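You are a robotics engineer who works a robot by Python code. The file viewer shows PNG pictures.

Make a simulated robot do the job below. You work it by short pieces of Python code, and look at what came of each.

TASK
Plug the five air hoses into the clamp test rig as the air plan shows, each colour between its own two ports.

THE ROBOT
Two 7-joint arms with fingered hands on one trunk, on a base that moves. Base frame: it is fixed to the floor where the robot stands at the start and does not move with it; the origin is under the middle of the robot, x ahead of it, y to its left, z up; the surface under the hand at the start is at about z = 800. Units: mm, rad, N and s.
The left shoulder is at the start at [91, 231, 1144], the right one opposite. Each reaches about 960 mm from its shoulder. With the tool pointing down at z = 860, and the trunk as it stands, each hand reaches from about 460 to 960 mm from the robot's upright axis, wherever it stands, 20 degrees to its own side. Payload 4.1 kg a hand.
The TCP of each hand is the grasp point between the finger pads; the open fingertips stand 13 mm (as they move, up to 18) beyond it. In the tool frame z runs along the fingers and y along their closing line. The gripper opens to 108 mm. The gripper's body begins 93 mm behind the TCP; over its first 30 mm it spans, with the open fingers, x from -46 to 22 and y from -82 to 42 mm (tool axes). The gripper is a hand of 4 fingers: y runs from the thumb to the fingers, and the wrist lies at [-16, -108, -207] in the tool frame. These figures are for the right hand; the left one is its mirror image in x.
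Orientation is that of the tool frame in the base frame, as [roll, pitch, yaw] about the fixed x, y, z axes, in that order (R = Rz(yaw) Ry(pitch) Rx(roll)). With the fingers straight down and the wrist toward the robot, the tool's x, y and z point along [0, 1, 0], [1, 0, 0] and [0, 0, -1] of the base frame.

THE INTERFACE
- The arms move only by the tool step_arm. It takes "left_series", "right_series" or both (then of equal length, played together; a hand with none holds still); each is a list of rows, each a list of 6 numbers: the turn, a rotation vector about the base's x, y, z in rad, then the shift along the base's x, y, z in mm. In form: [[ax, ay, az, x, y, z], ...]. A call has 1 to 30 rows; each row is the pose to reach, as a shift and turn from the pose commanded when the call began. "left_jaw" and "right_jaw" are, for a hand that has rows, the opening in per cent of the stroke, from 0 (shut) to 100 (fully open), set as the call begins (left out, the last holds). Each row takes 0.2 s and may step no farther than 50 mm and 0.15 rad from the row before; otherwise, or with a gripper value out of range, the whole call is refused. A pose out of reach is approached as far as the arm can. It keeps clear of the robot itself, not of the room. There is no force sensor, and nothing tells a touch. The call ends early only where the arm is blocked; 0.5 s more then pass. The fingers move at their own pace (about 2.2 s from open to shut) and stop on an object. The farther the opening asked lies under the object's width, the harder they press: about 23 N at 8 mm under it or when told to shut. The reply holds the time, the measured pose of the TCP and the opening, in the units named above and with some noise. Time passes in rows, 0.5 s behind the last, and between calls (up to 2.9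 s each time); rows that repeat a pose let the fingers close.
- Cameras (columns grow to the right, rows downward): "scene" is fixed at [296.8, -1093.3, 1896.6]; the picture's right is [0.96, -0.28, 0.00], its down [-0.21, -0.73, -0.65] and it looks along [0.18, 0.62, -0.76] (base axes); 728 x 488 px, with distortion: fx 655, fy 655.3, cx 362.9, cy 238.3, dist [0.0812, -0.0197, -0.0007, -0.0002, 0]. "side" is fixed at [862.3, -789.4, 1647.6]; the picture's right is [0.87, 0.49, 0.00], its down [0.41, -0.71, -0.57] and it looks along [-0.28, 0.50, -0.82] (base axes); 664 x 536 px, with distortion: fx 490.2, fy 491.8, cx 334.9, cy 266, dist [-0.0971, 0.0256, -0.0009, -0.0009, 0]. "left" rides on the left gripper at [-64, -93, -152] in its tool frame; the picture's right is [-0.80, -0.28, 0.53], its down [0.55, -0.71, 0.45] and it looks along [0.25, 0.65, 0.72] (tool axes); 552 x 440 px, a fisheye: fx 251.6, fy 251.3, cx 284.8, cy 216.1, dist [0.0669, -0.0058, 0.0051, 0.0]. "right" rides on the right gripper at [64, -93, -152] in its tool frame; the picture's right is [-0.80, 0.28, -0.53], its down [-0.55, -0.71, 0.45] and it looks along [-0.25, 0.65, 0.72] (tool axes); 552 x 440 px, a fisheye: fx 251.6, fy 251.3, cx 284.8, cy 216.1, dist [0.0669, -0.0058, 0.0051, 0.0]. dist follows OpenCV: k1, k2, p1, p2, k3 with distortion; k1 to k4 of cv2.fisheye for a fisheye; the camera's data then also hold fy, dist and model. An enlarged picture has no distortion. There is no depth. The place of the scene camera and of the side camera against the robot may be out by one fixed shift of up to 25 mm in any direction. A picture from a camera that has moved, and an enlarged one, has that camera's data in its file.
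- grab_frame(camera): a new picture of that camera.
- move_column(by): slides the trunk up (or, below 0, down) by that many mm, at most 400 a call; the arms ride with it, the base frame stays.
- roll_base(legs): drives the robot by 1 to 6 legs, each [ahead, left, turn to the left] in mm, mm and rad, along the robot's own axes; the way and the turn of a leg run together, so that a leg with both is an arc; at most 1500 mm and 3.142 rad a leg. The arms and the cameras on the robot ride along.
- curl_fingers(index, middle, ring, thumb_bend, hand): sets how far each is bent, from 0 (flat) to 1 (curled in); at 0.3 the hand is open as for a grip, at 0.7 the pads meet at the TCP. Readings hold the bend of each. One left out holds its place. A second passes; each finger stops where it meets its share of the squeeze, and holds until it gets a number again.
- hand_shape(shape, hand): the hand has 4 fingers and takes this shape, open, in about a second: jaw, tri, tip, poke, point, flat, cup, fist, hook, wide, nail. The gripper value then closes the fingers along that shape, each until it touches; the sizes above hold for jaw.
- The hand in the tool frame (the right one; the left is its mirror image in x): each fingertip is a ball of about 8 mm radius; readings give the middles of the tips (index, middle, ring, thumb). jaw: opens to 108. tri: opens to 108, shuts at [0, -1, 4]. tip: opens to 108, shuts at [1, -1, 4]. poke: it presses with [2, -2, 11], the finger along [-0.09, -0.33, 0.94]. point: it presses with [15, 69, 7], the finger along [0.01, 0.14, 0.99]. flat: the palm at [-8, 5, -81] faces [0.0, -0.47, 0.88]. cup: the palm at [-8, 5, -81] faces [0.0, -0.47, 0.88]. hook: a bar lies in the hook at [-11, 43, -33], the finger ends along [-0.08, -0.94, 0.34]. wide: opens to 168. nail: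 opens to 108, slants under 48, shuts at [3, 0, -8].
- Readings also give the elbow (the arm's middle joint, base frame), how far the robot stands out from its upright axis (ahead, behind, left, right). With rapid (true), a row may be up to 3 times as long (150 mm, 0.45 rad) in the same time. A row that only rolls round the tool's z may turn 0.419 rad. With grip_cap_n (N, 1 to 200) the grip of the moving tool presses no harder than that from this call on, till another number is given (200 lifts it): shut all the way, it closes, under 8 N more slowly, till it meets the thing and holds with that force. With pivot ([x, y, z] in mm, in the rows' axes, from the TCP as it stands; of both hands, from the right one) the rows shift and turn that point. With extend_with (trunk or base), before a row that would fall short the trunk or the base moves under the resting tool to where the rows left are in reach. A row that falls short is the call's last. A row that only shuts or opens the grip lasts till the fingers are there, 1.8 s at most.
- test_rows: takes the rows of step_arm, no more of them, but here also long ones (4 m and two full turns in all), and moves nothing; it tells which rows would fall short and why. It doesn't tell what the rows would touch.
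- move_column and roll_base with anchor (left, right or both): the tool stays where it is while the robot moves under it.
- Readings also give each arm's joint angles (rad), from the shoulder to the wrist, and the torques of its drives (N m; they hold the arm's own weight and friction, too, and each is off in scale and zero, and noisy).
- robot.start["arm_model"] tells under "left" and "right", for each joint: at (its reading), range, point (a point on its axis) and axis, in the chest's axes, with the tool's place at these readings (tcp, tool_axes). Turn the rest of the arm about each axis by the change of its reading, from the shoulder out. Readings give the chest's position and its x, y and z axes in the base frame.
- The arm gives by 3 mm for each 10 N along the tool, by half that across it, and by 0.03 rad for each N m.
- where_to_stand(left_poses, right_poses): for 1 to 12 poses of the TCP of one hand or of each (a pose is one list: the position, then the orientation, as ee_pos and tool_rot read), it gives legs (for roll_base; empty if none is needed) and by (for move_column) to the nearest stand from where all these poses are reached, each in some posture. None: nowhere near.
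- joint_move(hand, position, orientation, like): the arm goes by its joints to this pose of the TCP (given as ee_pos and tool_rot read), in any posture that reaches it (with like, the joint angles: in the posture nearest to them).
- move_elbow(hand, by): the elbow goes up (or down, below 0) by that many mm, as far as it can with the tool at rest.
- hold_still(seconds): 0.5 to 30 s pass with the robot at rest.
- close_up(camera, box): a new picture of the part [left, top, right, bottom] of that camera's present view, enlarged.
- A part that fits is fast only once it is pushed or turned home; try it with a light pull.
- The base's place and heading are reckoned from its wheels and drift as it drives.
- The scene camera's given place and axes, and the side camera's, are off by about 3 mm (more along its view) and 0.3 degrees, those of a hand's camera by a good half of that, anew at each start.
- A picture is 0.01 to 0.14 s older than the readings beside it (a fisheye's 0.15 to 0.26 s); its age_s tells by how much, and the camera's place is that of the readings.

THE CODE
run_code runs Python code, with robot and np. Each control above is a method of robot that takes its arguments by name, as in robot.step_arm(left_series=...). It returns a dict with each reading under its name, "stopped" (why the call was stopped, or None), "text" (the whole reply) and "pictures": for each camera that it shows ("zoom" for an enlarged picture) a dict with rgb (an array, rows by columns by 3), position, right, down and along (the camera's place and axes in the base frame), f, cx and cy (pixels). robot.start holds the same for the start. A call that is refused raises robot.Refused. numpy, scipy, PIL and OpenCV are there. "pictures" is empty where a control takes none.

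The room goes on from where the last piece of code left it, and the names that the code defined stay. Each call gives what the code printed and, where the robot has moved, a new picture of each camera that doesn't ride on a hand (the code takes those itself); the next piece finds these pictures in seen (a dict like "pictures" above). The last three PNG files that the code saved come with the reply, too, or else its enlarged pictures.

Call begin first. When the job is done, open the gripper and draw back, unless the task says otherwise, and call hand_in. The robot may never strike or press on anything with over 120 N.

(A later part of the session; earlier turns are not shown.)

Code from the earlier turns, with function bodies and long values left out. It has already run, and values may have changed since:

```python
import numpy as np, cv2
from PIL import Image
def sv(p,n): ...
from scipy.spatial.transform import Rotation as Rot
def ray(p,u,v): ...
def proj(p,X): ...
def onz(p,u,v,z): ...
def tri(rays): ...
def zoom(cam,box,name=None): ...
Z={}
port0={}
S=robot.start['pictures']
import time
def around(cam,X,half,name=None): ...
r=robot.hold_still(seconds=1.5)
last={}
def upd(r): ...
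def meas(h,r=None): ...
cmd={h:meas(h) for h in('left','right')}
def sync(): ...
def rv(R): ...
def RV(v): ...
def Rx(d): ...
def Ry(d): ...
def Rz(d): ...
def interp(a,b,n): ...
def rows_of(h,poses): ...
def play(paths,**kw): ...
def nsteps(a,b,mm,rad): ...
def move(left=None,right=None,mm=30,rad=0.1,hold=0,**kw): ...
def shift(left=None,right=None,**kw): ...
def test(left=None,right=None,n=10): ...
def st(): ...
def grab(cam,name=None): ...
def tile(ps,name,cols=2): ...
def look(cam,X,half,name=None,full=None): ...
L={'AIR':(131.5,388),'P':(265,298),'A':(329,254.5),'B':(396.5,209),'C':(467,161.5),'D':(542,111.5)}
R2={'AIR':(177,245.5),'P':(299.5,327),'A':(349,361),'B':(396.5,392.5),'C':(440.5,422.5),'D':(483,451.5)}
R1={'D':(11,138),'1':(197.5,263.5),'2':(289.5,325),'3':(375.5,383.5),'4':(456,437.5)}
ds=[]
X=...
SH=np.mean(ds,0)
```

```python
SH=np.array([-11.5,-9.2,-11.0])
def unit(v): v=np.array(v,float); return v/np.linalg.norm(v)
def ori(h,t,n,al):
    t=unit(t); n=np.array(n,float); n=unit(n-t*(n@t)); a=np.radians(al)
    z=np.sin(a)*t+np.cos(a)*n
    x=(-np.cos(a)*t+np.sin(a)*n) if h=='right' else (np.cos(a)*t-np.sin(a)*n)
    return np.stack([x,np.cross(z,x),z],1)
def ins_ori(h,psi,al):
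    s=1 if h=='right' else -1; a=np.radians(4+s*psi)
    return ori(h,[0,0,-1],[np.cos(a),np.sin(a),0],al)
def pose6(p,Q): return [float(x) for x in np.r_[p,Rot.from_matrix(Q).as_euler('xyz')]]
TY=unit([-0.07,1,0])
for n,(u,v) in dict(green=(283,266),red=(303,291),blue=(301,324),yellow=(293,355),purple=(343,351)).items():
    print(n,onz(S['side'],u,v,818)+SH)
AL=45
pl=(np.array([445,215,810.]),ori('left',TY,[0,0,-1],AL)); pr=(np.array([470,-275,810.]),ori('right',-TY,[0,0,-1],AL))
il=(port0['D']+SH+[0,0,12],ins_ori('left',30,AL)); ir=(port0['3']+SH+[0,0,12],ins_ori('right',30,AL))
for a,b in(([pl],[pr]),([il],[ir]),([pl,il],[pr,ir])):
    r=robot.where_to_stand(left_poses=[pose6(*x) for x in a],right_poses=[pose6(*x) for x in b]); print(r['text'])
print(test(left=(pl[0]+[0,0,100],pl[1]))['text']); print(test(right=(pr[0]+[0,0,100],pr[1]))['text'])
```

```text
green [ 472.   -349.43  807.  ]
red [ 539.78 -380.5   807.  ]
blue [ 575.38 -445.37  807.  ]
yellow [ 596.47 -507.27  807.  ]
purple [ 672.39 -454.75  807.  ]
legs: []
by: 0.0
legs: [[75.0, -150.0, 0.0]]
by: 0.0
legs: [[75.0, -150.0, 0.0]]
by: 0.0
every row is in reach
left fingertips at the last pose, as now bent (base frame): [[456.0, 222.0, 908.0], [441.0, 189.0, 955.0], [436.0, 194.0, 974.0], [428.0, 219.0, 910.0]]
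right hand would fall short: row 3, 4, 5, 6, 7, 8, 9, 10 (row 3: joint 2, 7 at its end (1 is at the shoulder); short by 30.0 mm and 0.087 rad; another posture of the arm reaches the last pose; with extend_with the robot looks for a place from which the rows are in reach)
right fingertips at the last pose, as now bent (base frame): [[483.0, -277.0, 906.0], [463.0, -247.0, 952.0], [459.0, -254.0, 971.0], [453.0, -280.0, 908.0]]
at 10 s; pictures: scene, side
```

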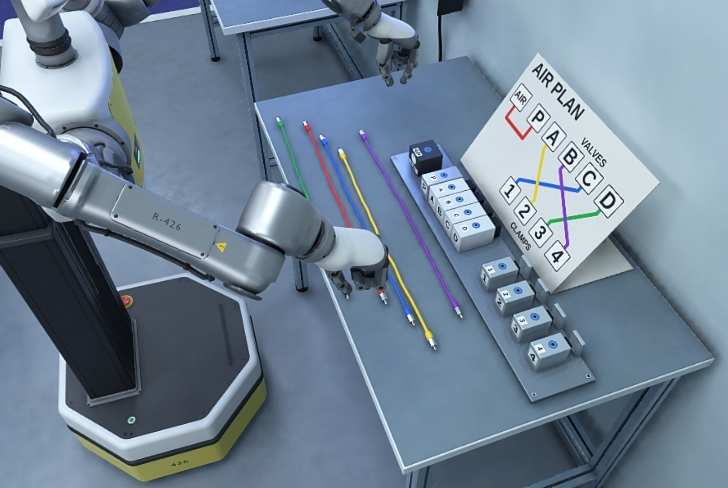

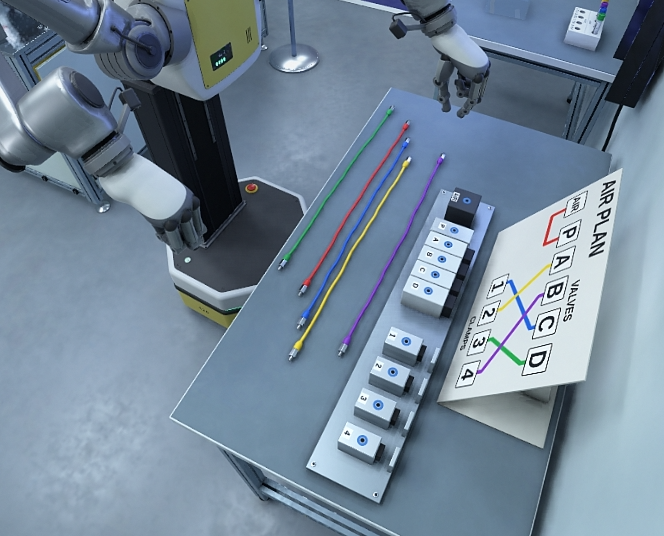

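```python
AM=robot.start['arm_model']
def fk(h,q,full=False):
    m=AM[h]; R=np.eye(3); t=np.zeros(3); pts=[]; axs=[]
    for i in range(7):
        p=np.array(m['point'][i]); a=unit(m['axis'][i])
        pts.append(R@p+t); axs.append(R@a)
        Ri=RV(a*(q[i]-m['at'][i])); t=R@(p-Ri@p)+t; R=R@Ri
    P=R@np.array(m['tcp'])+t; Q=R@np.array(m['tool_axes']).T
    return (P,Q,np.array(pts),np.array(axs)) if full else (P,Q)
def ik(h,p,Q,q0,it=60,center=0.0):
    q=np.array(q0,float); rg=np.array(AM[h]['range']); mid=rg.mean(1); hw=(rg[:,1]-rg[:,0])/2
    for k in range(it):
        P,R,pts,axs=fk(h,q,True)
        e=np.r_[(p-P)/300,rv(Q@R.T)]
        J=np.vstack([np.cross(axs,P-pts).T/300,axs.T])
        Ji=J.T@np.linalg.inv(J@J.T+1e-3*np.eye(6))
        dq=Ji@e
        if center and k<it-10:
            g=-((q-mid)/hw)**5/hw
            dq+=center*(np.eye(7)-np.linalg.pinv(J)@J)@g
        dq*=min(1,0.3/max(1e-9,np.abs(dq).max()))
        q=np.clip(q+dq,rg[:,0],rg[:,1])
        if not center and np.linalg.norm(e)<1e-4: break
    P,R=fk(h,q)
    return q,np.linalg.norm(P-p)+300*np.linalg.norm(rv(Q@R.T)),np.min(np.minimum(q-rg[:,0],rg[:,1]-q))
def sols(h,p,Q,ch,n=25,seed=0):
    rng=np.random.default_rng(seed); rg=np.array(AM[h]['range']); out=[]
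    for i in range(n):
        q,e,m=ik(h,p-ch,Q,rng.uniform(rg[:,0],rg[:,1]),it=70,center=0.5)
        if e<2 and all(np.abs(q-o[0]).max()>0.4 for o in out): out.append((q,m,fk(h,q,True)[2][3]+ch))
    return sorted(out,key=lambda o:-o[1])
pr=(np.array([471,-335,810.]),pr[1])
t0=time.time()
for ch in([3,-60,1118],[60,-300,1118]):
  ch=np.array(ch,float); print('chest',ch)
  for nm,h,x in(('pl','left',pl),('il','left',il),('pr','right',pr),('ir','right',ir)):
    for q,m,el in sols(h,*x,ch,n=15): print(nm,q,round(m,2),el.round(0))
print(time.time()-t0)
```

```text
chest [   3.  -60. 1118.]
pl [ 1.85  0.54 -2.27  2.22 -2.12  1.59 -1.19] 0.3 [ 458.  213. 1248.]
pl [ 0.03 -0.11 -0.43  2.2  -1.   -1.71 -0.23] 0.29 [109. 125. 740.]
il [ 1.7  -0.27 -1.57  0.39 -2.28  1.26 -0.55] 0.13 [ 394.  -60. 1112.]
il [ 1.26 -0.39 -0.28  0.73  2.55  1.45 -0.97] 0.01 [ 375.  -45. 1002.]
il [ 1.29 -0.39 -0.92  0.54 -0.1  -1.42  2.58] 0.01 [ 364.  -59. 1001.]
pr [ 0.05 -0.05 -0.42  2.22 -0.86 -1.66 -0.29] 0.29 [ 118. -265.  739.]
pr [ 1.83  0.62 -2.24  2.24 -2.28  1.59 -1.32] 0.28 [ 454. -361. 1247.]
pr [-0.   -0.13 -0.06  2.5   2.46  1.6   2.44] 0.02 [ 102. -245.  740.]
pr [ 1.43  0.91 -2.13  2.5   0.48 -1.95  1.75] 0.01 [ 414. -499. 1135.]
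ir [ 0.51  0.94 -0.41  1.58  0.43 -0.95  1.81] 0.93 [ 260. -583.  941.]
ir [ 0.66  1.18 -0.83  1.59  0.45 -0.78  2.17] 0.83 [ 261. -621. 1023.]
ir [ 0.64  1.12 -0.45  1.34 -2.36  0.8  -1.56] 0.5 [ 266. -615. 1014.]
ir [ 1.42 -0.01  1.73  1.41 -0.49 -1.07 -0.08] 0.39 [ 459. -226. 1052.]
ir [ 1.64  1.25 -2.44  1.47 -0.13 -0.37 -2.73] 0.13 [ 331. -579. 1223.]
ir [1.56 0.04 2.28 1.58 2.77 1.01 2.45] 0.09 [ 467. -226. 1095.]
chest [  60. -300. 1118.]
pl [-0.13  0.19  0.15  2.41 -0.39 -1.53 -0.44] 0.1 [105.  16. 742.]
pl [ 0.35  1.64 -0.78  2.44 -2.8   1.57 -2.19] 0.07 [ 193.  320. 1136.]
pl [ 1.5  -0.25  2.13  2.46 -0.23 -1.21 -2.39] 0.06 [ 486. -223. 1046.]
pl [ 1.39  1.62 -2.    2.44 -2.82  1.52 -1.87] 0.05 [ 267.  294. 1208.]
pl [ 0.5   1.66 -1.45  2.51 -0.05 -1.57  1.31] 0.01 [ 192.  320. 1139.]
il [ 1.71  0.46 -1.75  1.58 -2.33  1.45 -0.07] 0.53 [ 527.  -50. 1199.]
il [ 0.65 -0.07 -0.61  1.61 -0.53 -1.67  2.02] 0.33 [ 373. -130.  826.]
il [ 1.89  0.41 -2.21  1.89  0.82 -1.31 -2.69] 0.31 [ 517.  -81. 1248.]
il [ 0.59 -0.15 -0.24  1.83  2.53  1.63 -1.58] 0.25 [ 355. -148.  817.]
pr [ 2.04 -0.02 -2.05  1.87 -1.73  1.55 -1.23] 0.39 [ 469. -345. 1247.]
pr [ 0.04 -0.34 -0.91  1.86 -1.24 -1.85  0.03] 0.06 [ 159. -387.  767.]
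pr [-0.04 -0.36 -0.8   2.25  1.82  1.8   2.77] 0.05 [ 137. -384.  767.]
ir [ 0.62  0.76 -0.74  1.95  0.1  -1.42  2.23] 0.56 [ 363. -762.  908.]
ir [ 0.93  1.02 -0.88  1.85 -2.69  1.29 -0.85] 0.17 [ 400. -808. 1040.]
ir [ 1.72  1.02 -2.31  2.    0.25 -1.02 -2.9 ] 0.11 [ 451. -746. 1236.]
ir [ 2.04 -0.29  2.53  1.83 -0.49 -0.72 -0.59] 0.04 [ 450. -303. 1212.]
5.895668268203735
at 10 s; pictures: none, as the robot has not moved
```

```python
upd(robot.roll_base(legs=[[60,-290,0]])); sync(); st()
ch=np.array(last['chest position'])
tl=(il[0]+[-60,60,110],il[1]); tr=(ir[0]+[-80,-30,120],ir[1])
print(test(left=tl)['text'])
move(left=tl,mm=40,rad=0.12)
q,e,m=ik('right',tr[0]-ch,tr[1],[1.3,0.9,-1.5,1.9,-2.4,1.3,-0.6],center=0.2); print(q,e,m,fk('right',q,True)[2][3]+ch)
upd(robot.joint_move(hand='right',position=tr[0].tolist(),orientation=pose6(*tr)[3:],like=q.tolist())); cmd['right']=tr
st()
tile([grab('left'),grab('right')],'a.png')
```

```text
left [ 732.3 -316.7 1057.5] err [0. 0. 0.] rot err deg [0. 0. 0.] w 12.5 q [1.794, 0.665, -1.304, 1.429, -1.864, 1.403, -1.963] elb [510.0, 9.4, 1259.8]
right [ 500.  -815.3 1074.9] err [0. 0. 0.] rot err deg [0. 0. 0.] w 15.9 q [0.269, 2.573, -0.876, 2.042, -0.129, 0.394, 2.327] elb [92.6, -756.5, 1425.9]
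base [59.9, -291.9, -0.006] chest [63.0, -291.0, 1117.9] t 12.2
every row is in reach
left fingertips at the last pose, as now bent (base frame): [[714.0, -225.0, 983.0], [664.0, -221.0, 1015.0], [645.0, -216.0, 1010.0], [699.0, -250.0, 984.0]]
[ 1.47  1.41 -1.36  2.14 -2.37  1.24 -0.61] 9.069466240500153e-13 0.3710464166630034 [ 349.01 -840.31 1223.15]
left [ 701.8 -234.8  986.3] err [-1.8  -0.82 -0.78] rot err deg [0.11 0.16 0.09] w 12.5 q [1.628, 0.745, -1.358, 1.97, -2.344, 1.794, -0.257] elb [509.8, 63.9, 1203.7]
right [ 702.1 -563.2  996.4] err [ 1.46  0.61 -0.15] rot err deg [0.07 0.01 0.21] w 16.0 q [1.454, 1.403, -1.316, 2.155, -2.36, 1.26, -0.623] elb [348.7, -844.8, 1218.9]
base [59.9, -291.8, -0.006] chest [64.9, -293.2, 1115.4] t 18.3
at 18 s; pictures: scene, side, a.png
```

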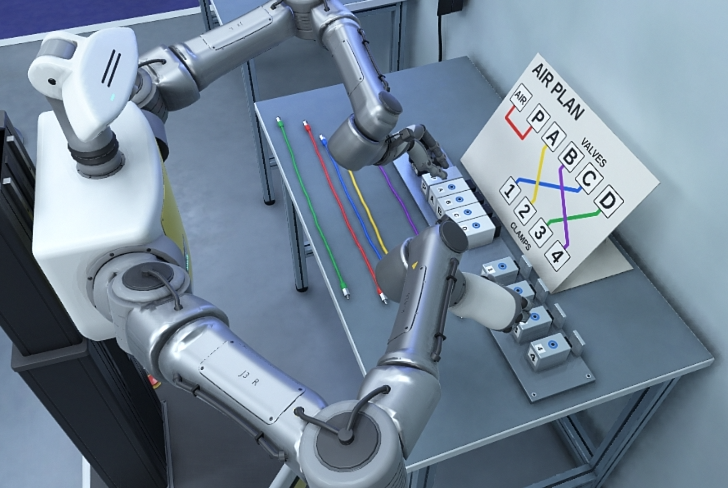

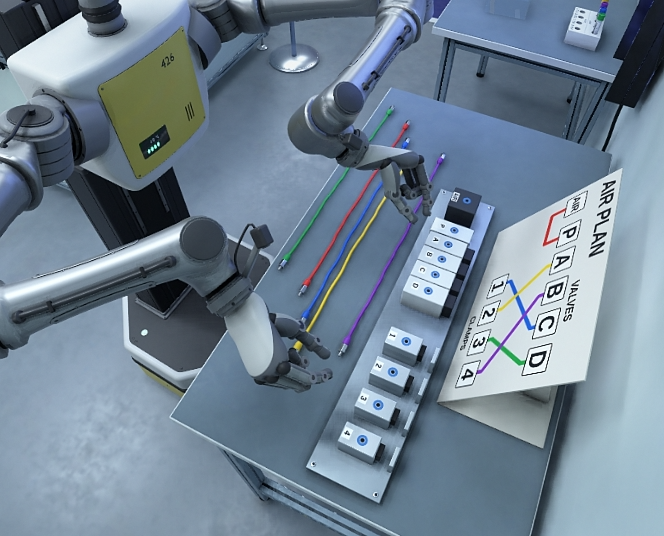

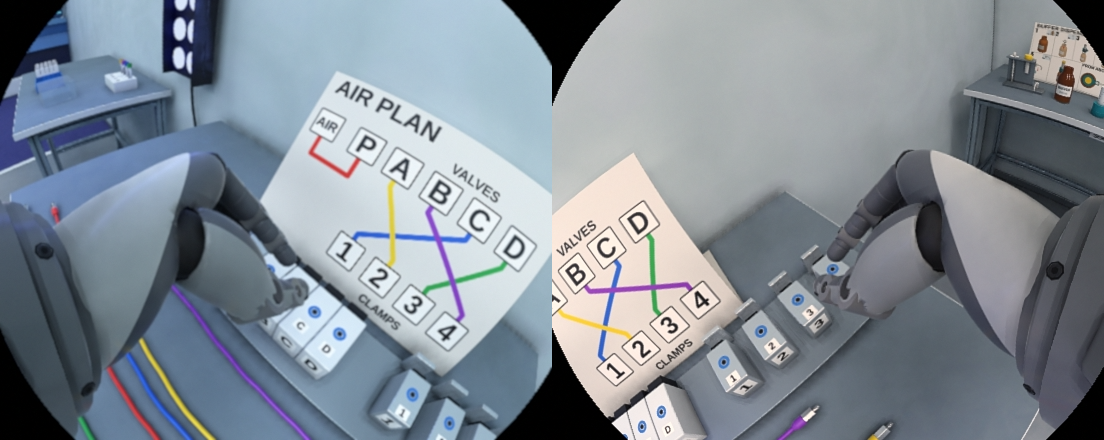

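```python
def ring_mask(rgb):
    f=cv2.GaussianBlur(rgb.astype(np.float32),(0,0),1.0)
    R,G,B=f[...,0],f[...,1],f[...,2]
    return ((B-R)/(B+20)>0.42)&(B>90)&(G>R+15)
def find_ring(p,X,maxd=12,dbg=None):
    uv=proj(p,X); 
    th=np.linspace(0,2*np.pi,24,endpoint=False)
    circ=proj(p,X+8.0*np.c_[np.cos(th),np.sin(th),0*th]); a0=cv2.contourArea(circ.astype(np.float32))
    sc=np.sqrt(a0/np.pi)/8
    m=ring_mask(p['rgb']).astype(np.uint8)
    cs,_=cv2.findContours(m,cv2.RETR_EXTERNAL,cv2.CHAIN_APPROX_NONE); best=None
    for c in cs:
        a=cv2.contourArea(c)
        if len(c)<20 or not 0.6*a0<a<1.6*a0: continue
        (cx,cy),(w,h),ang=e=cv2.fitEllipse(c)
        pts=c[:,0,:]-[cx,cy]; t=np.radians(ang); q=pts@np.array([[np.cos(t),-np.sin(t)],[np.sin(t),np.cos(t)]])
        res=np.std(np.hypot(q[:,0]/(w/2),q[:,1]/(h/2)))
        d=np.hypot(cx-uv[0],cy-uv[1])/sc
        if res<0.035 and d<maxd and (best is None or d<best[0]): best=(d,np.array([cx,cy]),res,a/a0)
    return best
PORT={k:v+SH for k,v in port0.items()}
def visible(p,X,mg=25):
    u,v=proj(p,X); d=unit(X-p['position'])@p['along']; H,W=p['rgb'].shape[:2]
    return d>0.55 and mg<u<W-mg and mg<v<H-mg
def observe(h,names=None,dbg=False):
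    full=grab(h); out=[]; zs=[]; cams=[full]
    for k in names or PORT:
        if not visible(full,PORT[k]): continue
        z=look(h,PORT[k],36,full=full); cams.append(z); b=find_ring(z,PORT[k]); zs.append(z)
        if b is not None:
            out.append((k,np.array([(b[1][0]-z['cx'])/z['f'],(b[1][1]-z['cy'])/z['f']])))
            if dbg: print(k,b)
    pos=np.mean([c['position'] for c in cams],0)
    Rm=Rot.from_matrix([np.stack([c['right'],c['down'],c['along']],1) for c in cams]).mean().as_matrix()
    if dbg: print('cam pos sd',np.std([c['position'] for c in cams],0))
    return dict(h=h,pos=pos,R=Rm,obs=out,tcp=meas(h),cmd=cmd[h]),zs
t0=time.time()
OBS=[]
for h,n in(('left','a.png'),('right','b.png')):
    o,zs=observe(h,dbg=True); OBS.append(o); tile([cv2.resize(z['rgb'],(276,276)) for z in zs],n,4)
    p,Q=meas(h); print('cam in tool',Q.T@(o['pos']-p),'\n',(Q.T@o['R']).T.round(3))
print(time.time()-t0)
```

```text
C (np.float64(5.944785161163863), array([278.97, 294.26]), np.float64(0.005856519849667265), 1.136297176623356)
D (np.float64(6.440480795628628), array([272.75, 293.9 ]), np.float64(0.005787289281208372), 1.1375207583642453)
1 (np.float64(7.589055332032561), array([252.27, 271.15]), np.float64(0.006759899461326239), 1.1655418835221791)
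cam pos sd [0. 0. 0.]
cam in tool [ -65.19  -93.79 -150.81] 
 [[-0.8  -0.28  0.53]
 [ 0.55 -0.71  0.45]
 [ 0.25  0.65  0.72]]
1 (np.float64(2.4266959585710457), array([308.62, 231.41]), np.float64(0.007004527164123435), 1.0615663955295545)
2 (np.float64(3.1503436667010343), array([298.3, 238.3]), np.float64(0.006306836353295244), 1.0681649814510807)
3 (np.float64(3.285810767660083), array([288.04, 245.13]), np.float64(0.0062932648134545605), 1.0760481532051545)
4 (np.float64(4.846057973502617), array([274.61, 243.88]), np.float64(0.02039364164546148), 1.0659511672109887)
cam pos sd [0. 0. 0.]
cam in tool [  64.05  -92.44 -153.22] 
 [[-0.8   0.28 -0.53]
 [-0.55 -0.7   0.45]
 [-0.25  0.65  0.72]]
16.077976942062378
at 18 s; pictures: a.png, b.png
```

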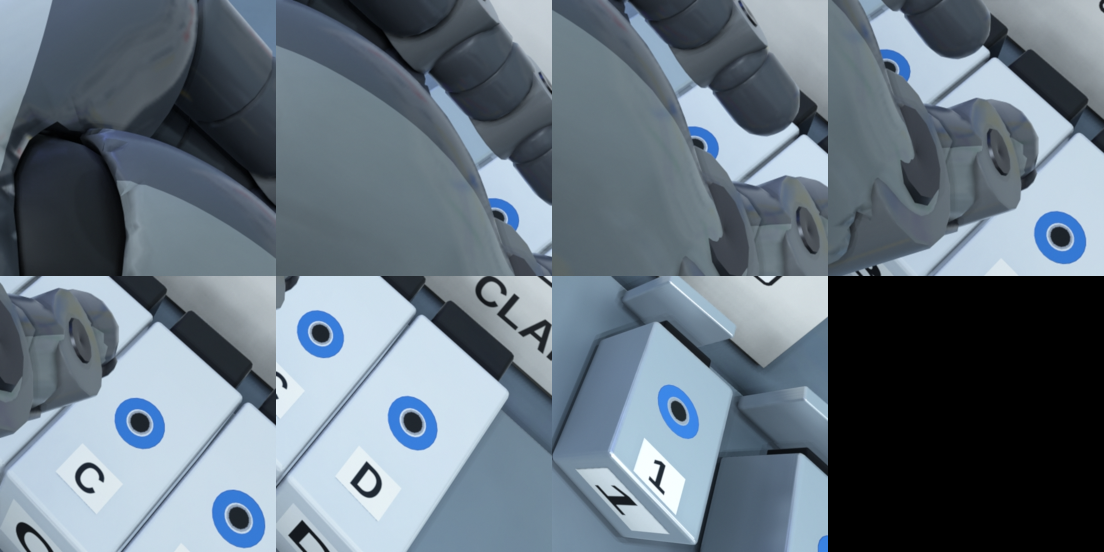

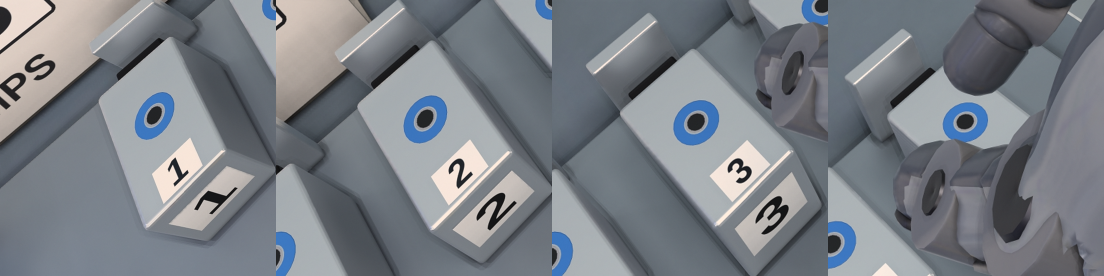

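```python
def safe_move(left=None,right=None,**kw):
    r=test(left=left,right=right,n=20)
    if 'every row is in reach' not in r['text']:
        print('NOT MOVED',r['text'][:700]); return False
    move(left=left,right=right,**kw); return True
plan=[ (([690,-150,940],30,45),([700,-590,940],30,45)),
       (([700,-120,960],60,50),([720,-600,960],60,50)),
       (([680,-100,980],90,75),([690,-570,980],90,75)),
       (([620,-100,950],90,95),([640,-560,950],90,95)),
       (([720,-60,960],15,65),([720,-650,960],15,65)),
     ]
for a,b in plan:
    ok=safe_move(left=(np.array(a[0],float),ins_ori('left',a[1],a[2])),right=(np.array(b[0],float),ins_ori('right',b[1],b[2])),mm=40,rad=0.12,hold=2)
    if not ok: continue
    for h in('left','right'):
        o,zs=observe(h); OBS.append(o); p,Q=meas(h)
        print(h,[k for k,_ in o['obs']],'cam in tool',Q.T@(o['pos']-p),'err',p-cmd[h][0])
st()
```

```text
left ['P', 'A', 'B', 'C', 'D'] cam in tool [ -65.49  -94.88 -153.33] err [ 0.7 -0.6 -4.1]
right ['1', '2', '3', '4'] cam in tool [  64.54  -91.71 -153.53] err [1.2 1.3 0.1]
left ['A', 'B', 'C', 'D', '1', '2'] cam in tool [ -64.81  -94.37 -151.61] err [ 1.9  0.1 -2.5]
right ['C', 'D', '1', '2', '3'] cam in tool [  65.88  -93.27 -152.81] err [ 0.2 -1.  -0.9]
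left ['P', 'A', 'B', 'C', 'D', '1', '2'] cam in tool [ -64.42  -93.26 -150.21] err [ 0.9 -0.4 -1.2]
right ['P', 'A', 'B', 'C', 'D', '1', '2', '3'] cam in tool [  63.48  -92.27 -152.65] err [ 0.2  0.7 -0.2]
left ['P', 'A', 'B', 'C', 'D', '1'] cam in tool [ -64.88  -93.31 -151.02] err [ 0.5 -1.6  0.2]
right ['B', 'C', 'D', '1', '2', '3'] cam in tool [  62.35  -91.3  -153.77] err [ 1.   0.3 -0.7]
left ['AIR', 'P', 'A'] cam in tool [ -62.97  -92.99 -152.71] err [ 1.2 -0.8 -1.3]
right ['2', '3', '4'] cam in tool [  65.06  -92.83 -152.44] err [ 0.3 -0.2 -1.3]
left [721.2 -60.8 958.7] err [ 1.2 -0.8 -1.3] rot err deg [0.09 0.29 0.21] w 12.5 q [1.81, 0.99, -1.735, 1.777, -1.948, 1.576, -0.45] elb [459.4, 128.4, 1273.3]
right [ 720.3 -650.2  958.7] err [ 0.3 -0.2 -1.3] rot err deg [-0.01 -0.23  0.04] w 16.0 q [1.6, 1.325, -1.545, 1.848, -2.115, 1.417, -0.813] elb [376.6, -821.5, 1238.2]
base [59.9, -291.8, -0.006] chest [64.7, -291.8, 1116.3] t 27.9
at 28 s; pictures: scene, side, 137_zoom.png, 138_zoom.png, 139_zoom.png
```

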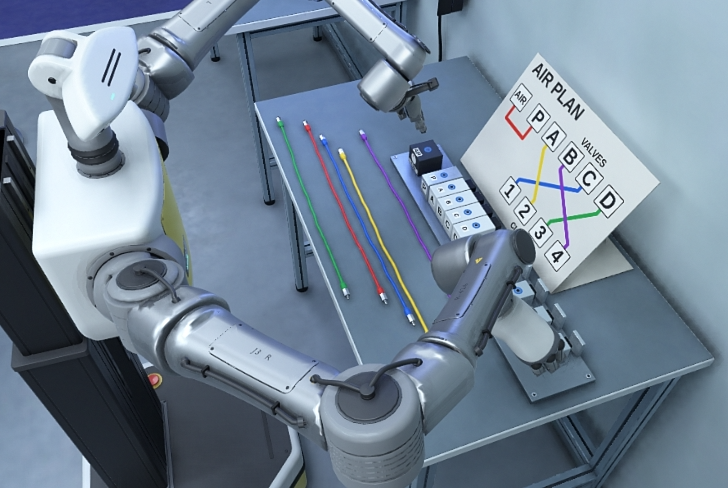

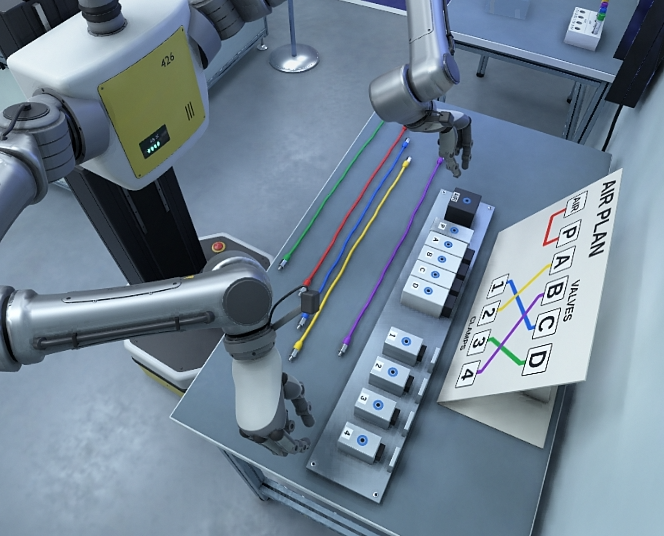

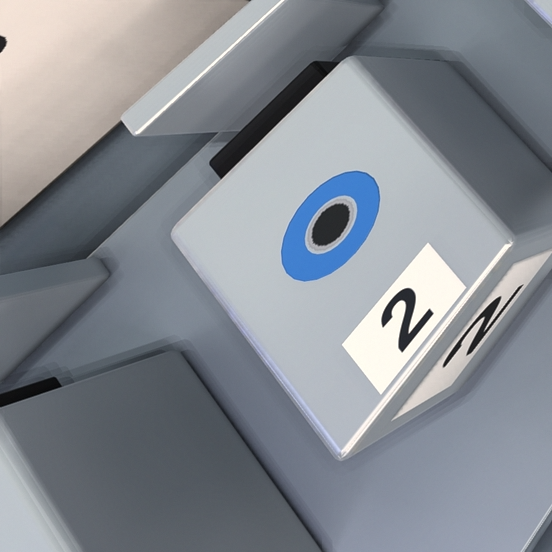

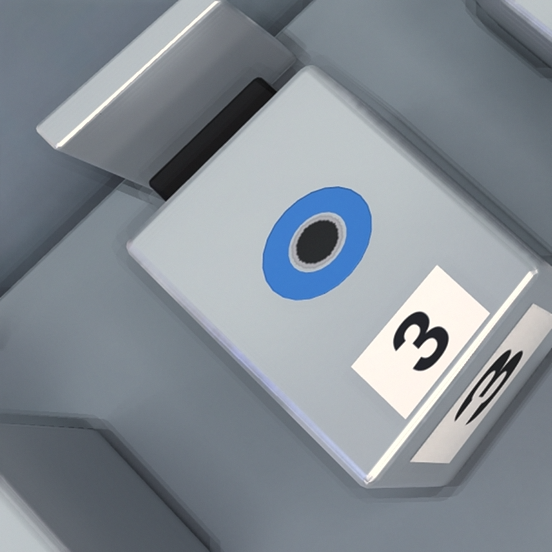

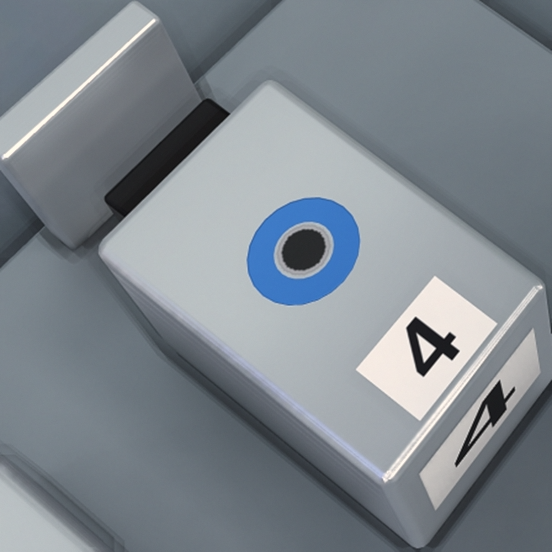

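```python
from scipy.optimize import least_squares
names=list(PORT)
s0={'AIR':0,'P':90,'A':130,'B':170,'C':210,'D':250,'1':365,'2':428,'3':491,'4':554}
def rigports(v,s):
    d=np.array([np.sin(v[3]),-np.cos(v[3]),0]); return {k:np.array(v[:3])+d*s[k] for k in s}
CN={'left':(np.array([-64,-93,-152.]),Rot.from_matrix(np.array([[-.8,-.28,.53],[.55,-.71,.45],[.25,.65,.72]]).T).as_matrix()),
    'right':(np.array([64,-93,-152.]),Rot.from_matrix(np.array([[-.8,.28,-.53],[-.55,-.71,.45],[-.25,.65,.72]]).T).as_matrix())}
def campose(o,mode):
    if mode=='cam': return o['pos'],o['R']
    p,Q=o[mode]; return p+Q@CN[o['h']][0],Q@CN[o['h']][1]
def resid(v,mode,show=False):
    s={k:s0[k]+(0 if i==0 else v[3+i]) for i,k in enumerate(names)}
    P=rigports(v,s); out=[]
    for o in OBS:
        c=v[13:19] if o['h']=='left' else v[19:25]
        pos,R=campose(o,mode); pos=pos+R@c[:3]; R=R@RV(c[3:]/300); rr=[]
        for k,xy in o['obs']:
            d=unit(np.r_[xy,1]); X=R.T@(P[k]-pos); e=X-d*(X@d); out+=list(e); rr.append(R@e)
        if show: print(o['h'],np.mean(rr,0),np.std(rr,0))
    return np.r_[out,v[13:25]*0.1]
for mode in('cam','tcp','cmd'):
    f=least_squares(resid,np.r_[PORT['AIR'],0.07,np.zeros(21)],args=(mode,)); v=f.x
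    print(mode,'rms',np.sqrt(np.mean(f.fun**2)*3),v[:3],np.degrees(v[3]),v[4:13],'\n',v[13:19],v[19:25]); resid(v,mode,True)
```

```text
cam rms 0.8852753624745291 [748.7  -44.09 863.67] 4.000785322520804 [0.81 0.6  0.78 0.86 0.9  0.97 0.61 0.72 1.13] 
 [-0.42 -2.69  4.79  0.32  0.9  -1.59] [-2.35  0.73 -0.45  1.24  1.28  0.18]
left [ 0.22  1.26 -0.05] [0.03 0.14 0.32]
right [-1.7   0.33 -1.14] [0.15 0.27 0.18]
left [0.19 0.07 0.11] [0.03 0.15 0.04]
right [0.18 0.21 0.19] [0.25 0.08 0.15]
left [-0.5  -0.54 -0.12] [0.07 0.39 0.23]
right [ 0.84 -0.25  0.24] [0.14 0.2  0.3 ]
left [ 0.09 -0.25  0.18] [0.08 0.19 0.12]
right [-0.    0.17  0.31] [0.39 0.34 0.17]
left [0.15 0.54 0.07] [0.05 0.21 0.16]
right [-0.33 -0.16 -0.41] [0.08 0.2  0.07]
left [ 0.15 -0.6   0.04] [0.15 0.44 0.07]
right [ 1.1  -0.62  0.37] [0.1  0.14 0.16]
tcp rms 0.7361116737118049 [750.38 -43.96 861.13] 3.8863340103745525 [-0.05 -0.18 -0.21 -0.38 -0.43 -0.54 -0.45  0.24  0.89] 
 [ 1.73 -1.62  7.28  0.84 -0.12  0.4 ] [-2.88 -2.51 -0.35 -1.29  2.1  -1.3 ]
left [0.68 0.98 0.23] [0.08 0.22 0.22]
right [-1.28 -0.28 -0.9 ] [0.28 0.32 0.11]
left [ 0.13 -0.32  0.15] [0.01 0.17 0.09]
right [ 0.05 -0.42 -0.05] [0.2  0.1  0.31]
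left [-0.35 -0.12 -0.14] [0.03 0.01 0.03]
right [0.58 0.4  0.41] [0.08 0.66 0.41]
left [-0.2   0.12 -0.18] [0.11 0.06 0.09]
right [-0.2   0.12  0.09] [0.32 0.21 0.11]
left [0.3  0.04 0.27] [0.13 0.09 0.12]
right [-0.09 -0.23 -0.15] [0.2  0.17 0.17]
left [ 0.03 -0.23  0.01] [0.09 0.16 0.03]
right [1.   0.05 0.34] [0.19 0.18 0.09]
cmd rms 0.9456223230842327 [748.94 -43.35 863.9 ] 3.761043649443375 [-0.74 -0.64 -0.65 -0.64 -0.45  0.19  0.36  0.78  1.21] 
 [-1.02 -0.09  4.82  2.89  1.13  1.09] [ 0.52 -2.35 -0.77 -1.42 -1.32 -0.63]
left [-0.32  0.24 -0.11] [0.18 0.4  0.14]
right [-0.87 -0.09 -0.6 ] [0.34 0.14 0.19]
left [-0.26 -0.14 -0.23] [0.09 0.19 0.1 ]
right [1.1  0.76 1.04] [0.08 0.17 0.13]
left [-0.37  0.24 -0.47] [0.18 0.15 0.33]
right [-0.23 -0.29 -0.66] [0.19 0.67 0.61]
left [-0.3  -0.43  0.03] [0.21 0.09 0.27]
right [-0.61  0.44 -0.01] [0.22 0.13 0.09]
left [0.34 0.12 0.27] [0.19 0.1  0.11]
right [ 0.68 -0.44  0.54] [0.2  0.27 0.08]
left [1.45 0.48 0.32] [0.45 0.3  0.09]
right [ 0.39 -0.87 -0.02] [0.08 0.3  0.19]
at 28 s; pictures: none, as the robot has not moved
```

```python
RIG=np.array([749.3,-44.0,863.2,np.radians(3.95)]); SP={k:v+(0.5 if k!='AIR' else 0) for k,v in s0.items()}
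PORT.update(rigports(RIG,SP))
def basepose(): return np.array(last['robot x, y, heading'],float)
def drive_to(x,y,th=0.0):
    b=basepose(); d=np.array([x-b[0],y-b[1]]); c,s=np.cos(b[2]),np.sin(b[2])
    upd(robot.roll_base(legs=[[float(c*d[0]+s*d[1]),float(-s*d[0]+c*d[1]),float(th-b[2])]]))
    b2=basepose(); R=RV([0,0,b2[2]-b[2]])
    for h in cmd: cmd[h]=(R@(cmd[h][0]-[b[0],b[1],0])+[b2[0],b2[1],0],R@cmd[h][1])
off=np.array([60,-230,0])
ok=safe_move(left=(pl[0]+off+[0,0,170],pl[1]),right=(pr[0]+off+[0,0,170],pr[1]),mm=40,rad=0.12)
if ok:
    drive_to(0,-60); st()
    safe_move(left=(pl[0]+[0,0,70],pl[1]),right=(pr[0]+[0,0,70],pr[1]),left_jaw=32,right_jaw=32,hold=2)
    st(); print(last['left_fingertips'],last['right_fingertips'])
    tile([grab('left'),grab('right')],'a.png')
```

```text
left [439.8 216.3 978.2] err [ 1.07 -1.78 -1.8 ] rot err deg [-0.08 -0.03  0.05] w 12.5 q [2.082, 0.955, -1.951, 2.372, -1.909, 1.759, -1.595] elb [371.2, 326.4, 1352.3]
right [ 470.2 -332.1  979.5] err [-0.58 -0.5  -0.5 ] rot err deg [ 0.09 -0.14  0.22] w 16.0 q [1.962, 1.038, -1.798, 2.382, -2.056, 1.785, -1.799] elb [372.2, -485.0, 1323.0]
base [-3.3, -63.6, 0.003] chest [1.8, -61.6, 1117.7] t 33.4
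left [446.6 213.1 879.3] err [ 1.6 -1.9 -0.7] rot err deg [0.2  0.04 0.33] w 33.4 q [1.854, 0.785, -2.026, 2.314, -2.091, 1.77, -1.41] elb [430.0, 291.1, 1272.7]
right [ 468.4 -337.6  878.9] err [-2.6 -2.6 -1.1] rot err deg [-0.04  0.06  0.18] w 36.0 q [1.796, 0.871, -1.957, 2.346, -2.244, 1.773, -1.585] elb [421.0, -447.5, 1259.4]
base [-3.3, -63.7, 0.002] chest [1.1, -63.3, 1118.9] t 34.8
[[-0.5, 24.8, 5.2], [10.0, -3.7, -49.3], [26.2, -8.2, -60.6], [1.4, -25.9, 2.6]] [[-0.1, 24.3, 4.2], [-8.7, -3.7, -51.6], [-26.8, -7.9, -60.1], [-1.4, -24.7, 2.8]]
at 35 s; pictures: scene, side, a.png
```

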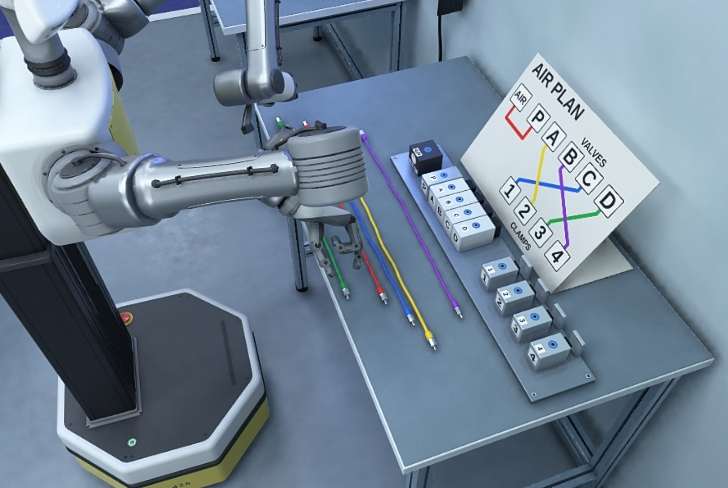

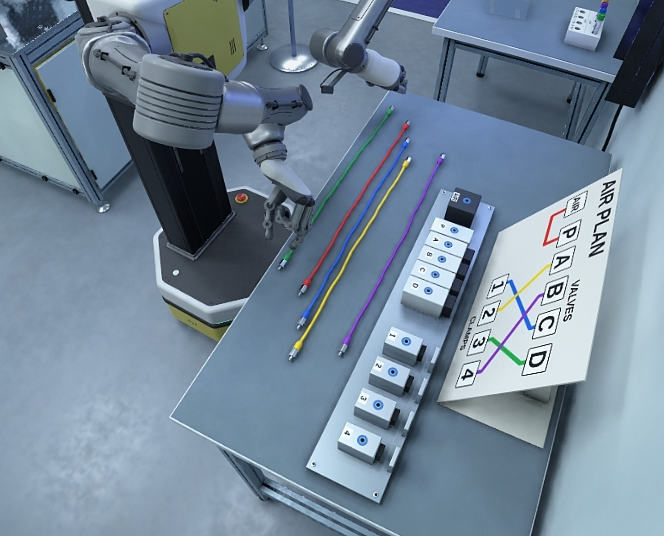

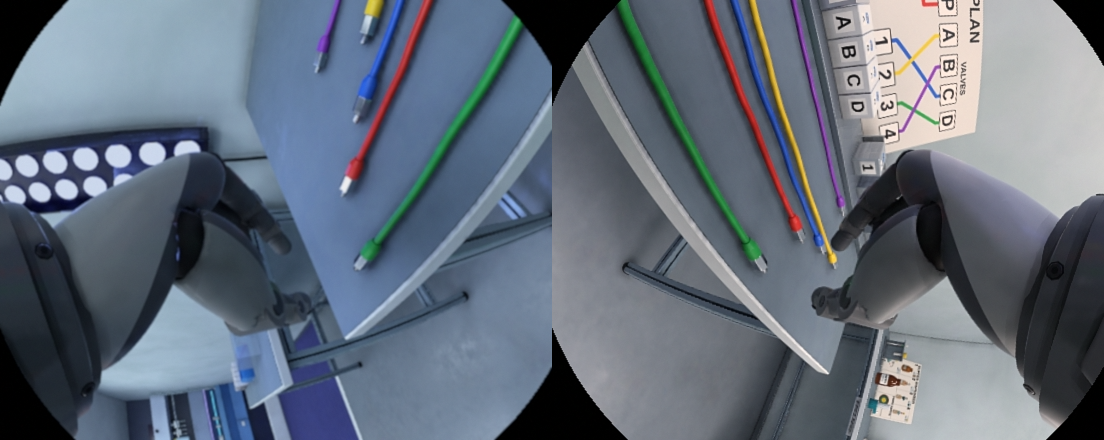

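```python
zl=look('left',[445,215,807],30,'a.png'); zr=look('right',[471,-335,807],30,'b.png')
zs1=look('side',[471,-335,807]-SH,22); zs2=look('scene',[471,-335,807]-SH,22); zs3=look('side',[445,215,807]-SH,22); zs4=look('scene',[445,215,807]-SH,22)
tile([zs1,zs2,zs3,zs4],'c.png')
print(zl['position'],zr['position'],zl['f'],zs1['f'])
```

```text
[365.4  53.6 939.5] [ 366.6 -191.9  941.2] 2048.1 7232.4
at 35 s; pictures: a.png, b.png, c.png
```

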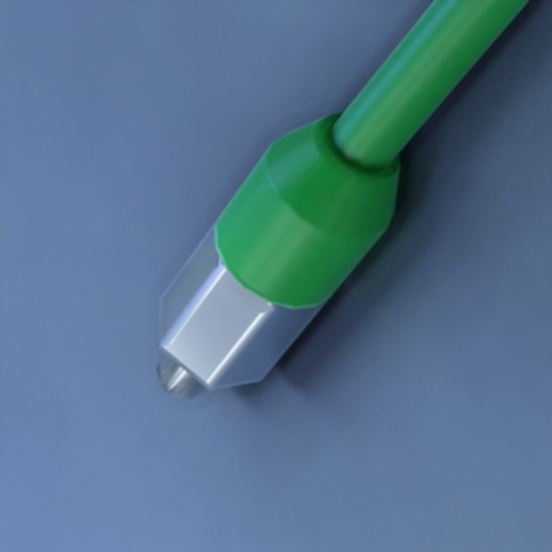

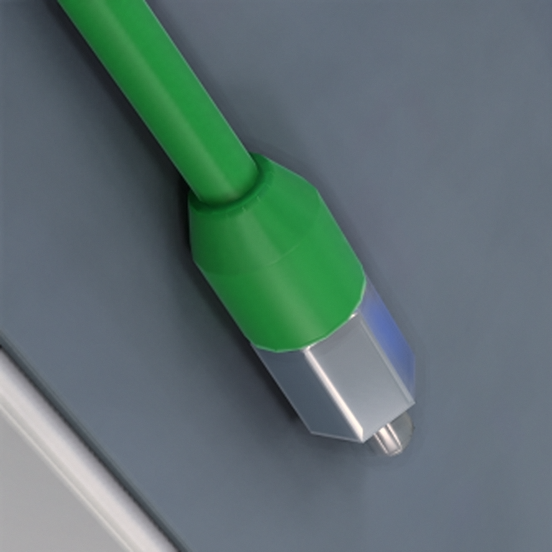

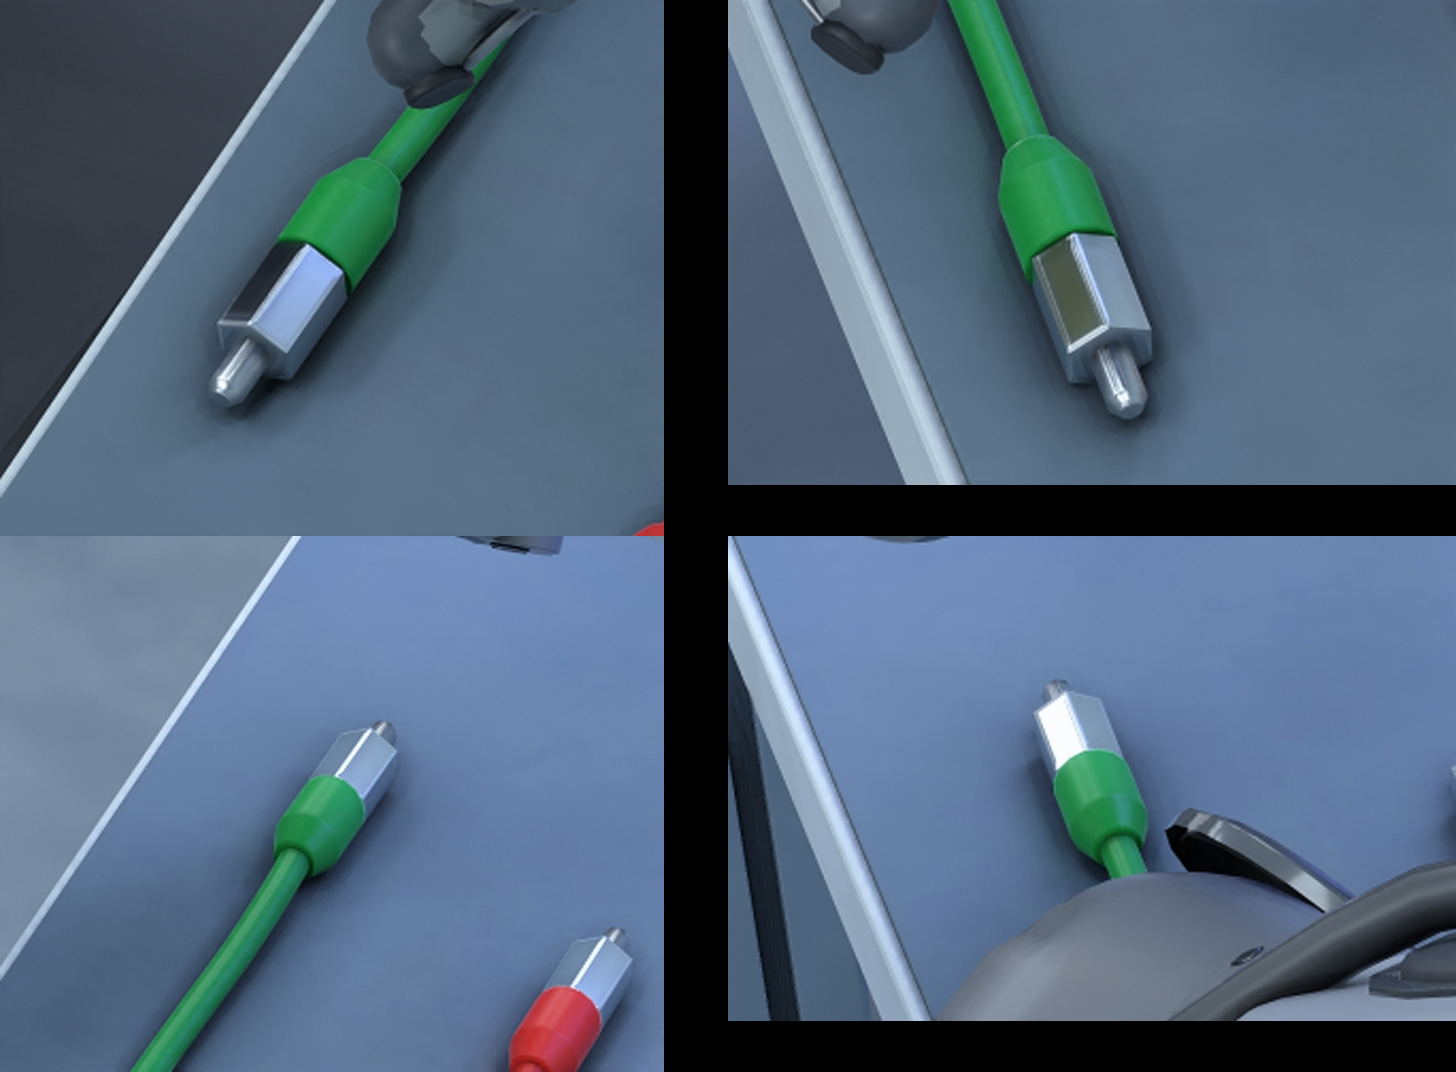

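```python
def T2(a,b): 
    X,e=tri([ray(zs1,*a),ray(zs2,b[0]-728,b[1])]); return X,np.round(e,2)
kp={'tip':((224,396),(1128,406)),'vtop_front':((252,321),(1109,325)),'vtop_back':((306,245),(1075,233)),'vL_front':((219,322),(1069,347)),'vR_front':((288,352),(1150,331)),'vR_back':((346,272),(1114,236))}
K={k:T2(*v) for k,v in kp.items()}
for k,v in K.items(): print(k,*v)
print('across flats',np.linalg.norm(K['vL_front'][0]-K['vR_front'][0]),'hex len',np.linalg.norm(K['vtop_front'][0]-K['vtop_back'][0]))
# plug model: s from tip back along -t
PM=dict(rs=3.0,ls=10.0,rh=7.5,lh=27.0,rb=7.5,lb=37.0,re=4.5,le=44.0)
def frame(t,up=(0,0,1)):
    t=unit(t); up=np.array(up,float)
    if abs(up@t)>0.95: up=np.array([1.,0,0])
    a=unit(up-t*(up@t)); return a,np.cross(t,a)
def circ(tip,t,s,r,n=32,up=(0,0,1)):
    a,b=frame(t,up); th=np.linspace(0,2*np.pi,n,endpoint=False)
    return tip-unit(t)*s+r*(np.outer(np.cos(th),a)+np.outer(np.sin(th),b))
def draw_plug(p,tip,t,img=None,up=(0,0,1),col=(255,0,255)):
    img=np.ascontiguousarray(p['rgb']).astype(np.uint8).copy() if img is None else img
    def pl_(X,c=col,closed=True): cv2.polylines(img,[np.round(proj(p,X)*16).astype(np.int32)],closed,c,1,cv2.LINE_AA,4)
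    m=PM
    pl_(circ(tip,t,0,1.6)); pl_(circ(tip,t,2.2,m['rs'])); pl_(circ(tip,t,m['ls'],m['rs']))
    pl_(circ(tip,t,m['ls'],m['rh'],6,up))
    for s,r in((m['lh'],m['rb']),(m['lb'],m['rb']),(m['le'],m['re'])): pl_(circ(tip,t,s,r),(255,255,0))
    pl_(np.array([tip,tip-unit(t)*60]),(255,0,0),False)
    return img
t=unit(K['vtop_front'][0]-K['vtop_back'][0]); print(t)
t=unit([t[0],t[1],0]); tip=K['tip'][0]
tile([draw_plug(zs1,tip,t),draw_plug(zs2,tip,t)],'a.png')
```

```text
tip [ 480.44 -351.93  817.41] [0.14 0.14]
vtop_front [ 480.22 -343.46  824.41] [0.17 0.17]
vtop_back [ 479.76 -328.83  824.91] [0.09 0.09]
vL_front [ 474.88 -343.98  821.72] [0.23 0.23]
vR_front [ 485.69 -343.28  820.64] [0.11 0.11]
vR_back [ 485.22 -327.62  820.66] [0.06 0.06]
across flats 10.885307093609365 hex len 14.646368925972316
[ 0.03 -1.   -0.03]
at 35 s; pictures: a.png
```

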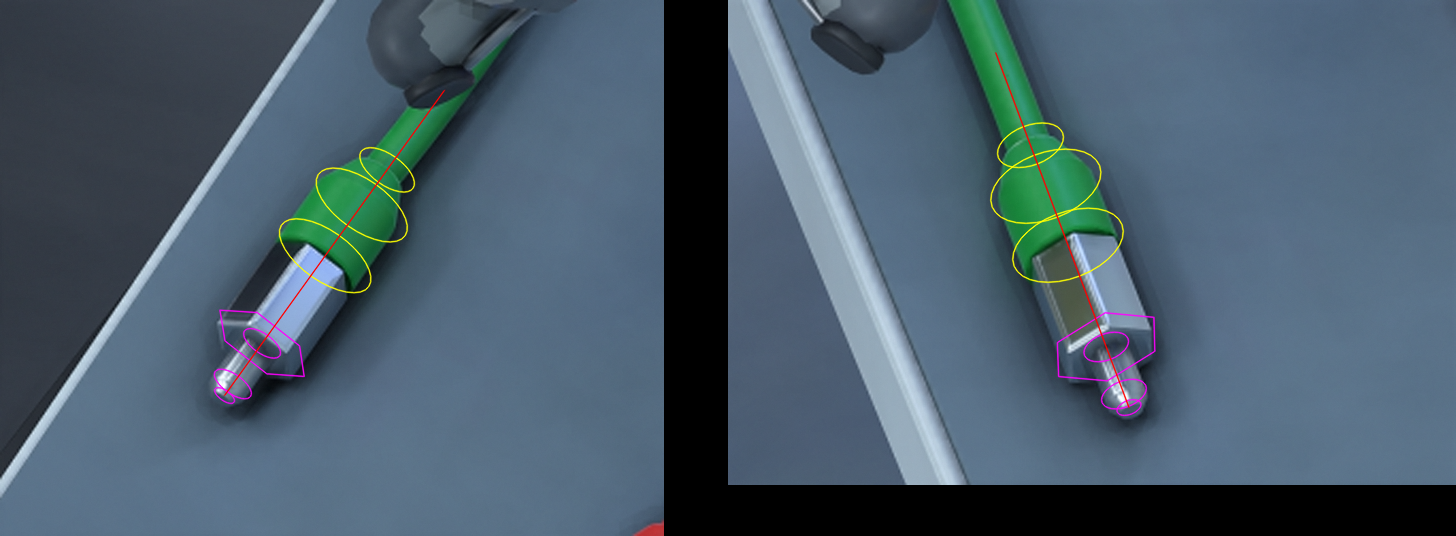

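```python
PM=dict(rs=2.8,ls=9.3,rh=6.8,lh=25.3,rb=6.7,lb=35.8,re=4.0,le=43.3)
t=unit([0.02,-1,0]); tip=np.array([480.5,-352.7,817.5])
tile([draw_plug(zs1,tip,t),draw_plug(zs2,tip,t)],'a.png')
# hand views: keypoints on plane z=807
ZP=806.6
def pick_kp(z,boot_end,stem_end):
    a=onz(z,*boot_end,ZP); b=onz(z,*stem_end,ZP); t=unit(b-a); return a+t*PM['le'],t,np.linalg.norm(b-a)
gl=pick_kp(zl,(368,143),(181,376)); gr=pick_kp(zr,(226,180),(392,432)); print(gl,gr)
tile([draw_plug(zl,gl[0],gl[1]),draw_plug(zr,gr[0],gr[1])],'b.png')
```

```text
(array([444.47, 236.4 , 806.6 ]), array([-0.02,  1.  ,  0.  ]), np.float64(43.12337172354167)) (array([ 472.3 , -364.56,  806.6 ]), array([ 0.05, -1.  ,  0.  ]), np.float64(42.986619790486635))
at 35 s; pictures: a.png, b.png
```

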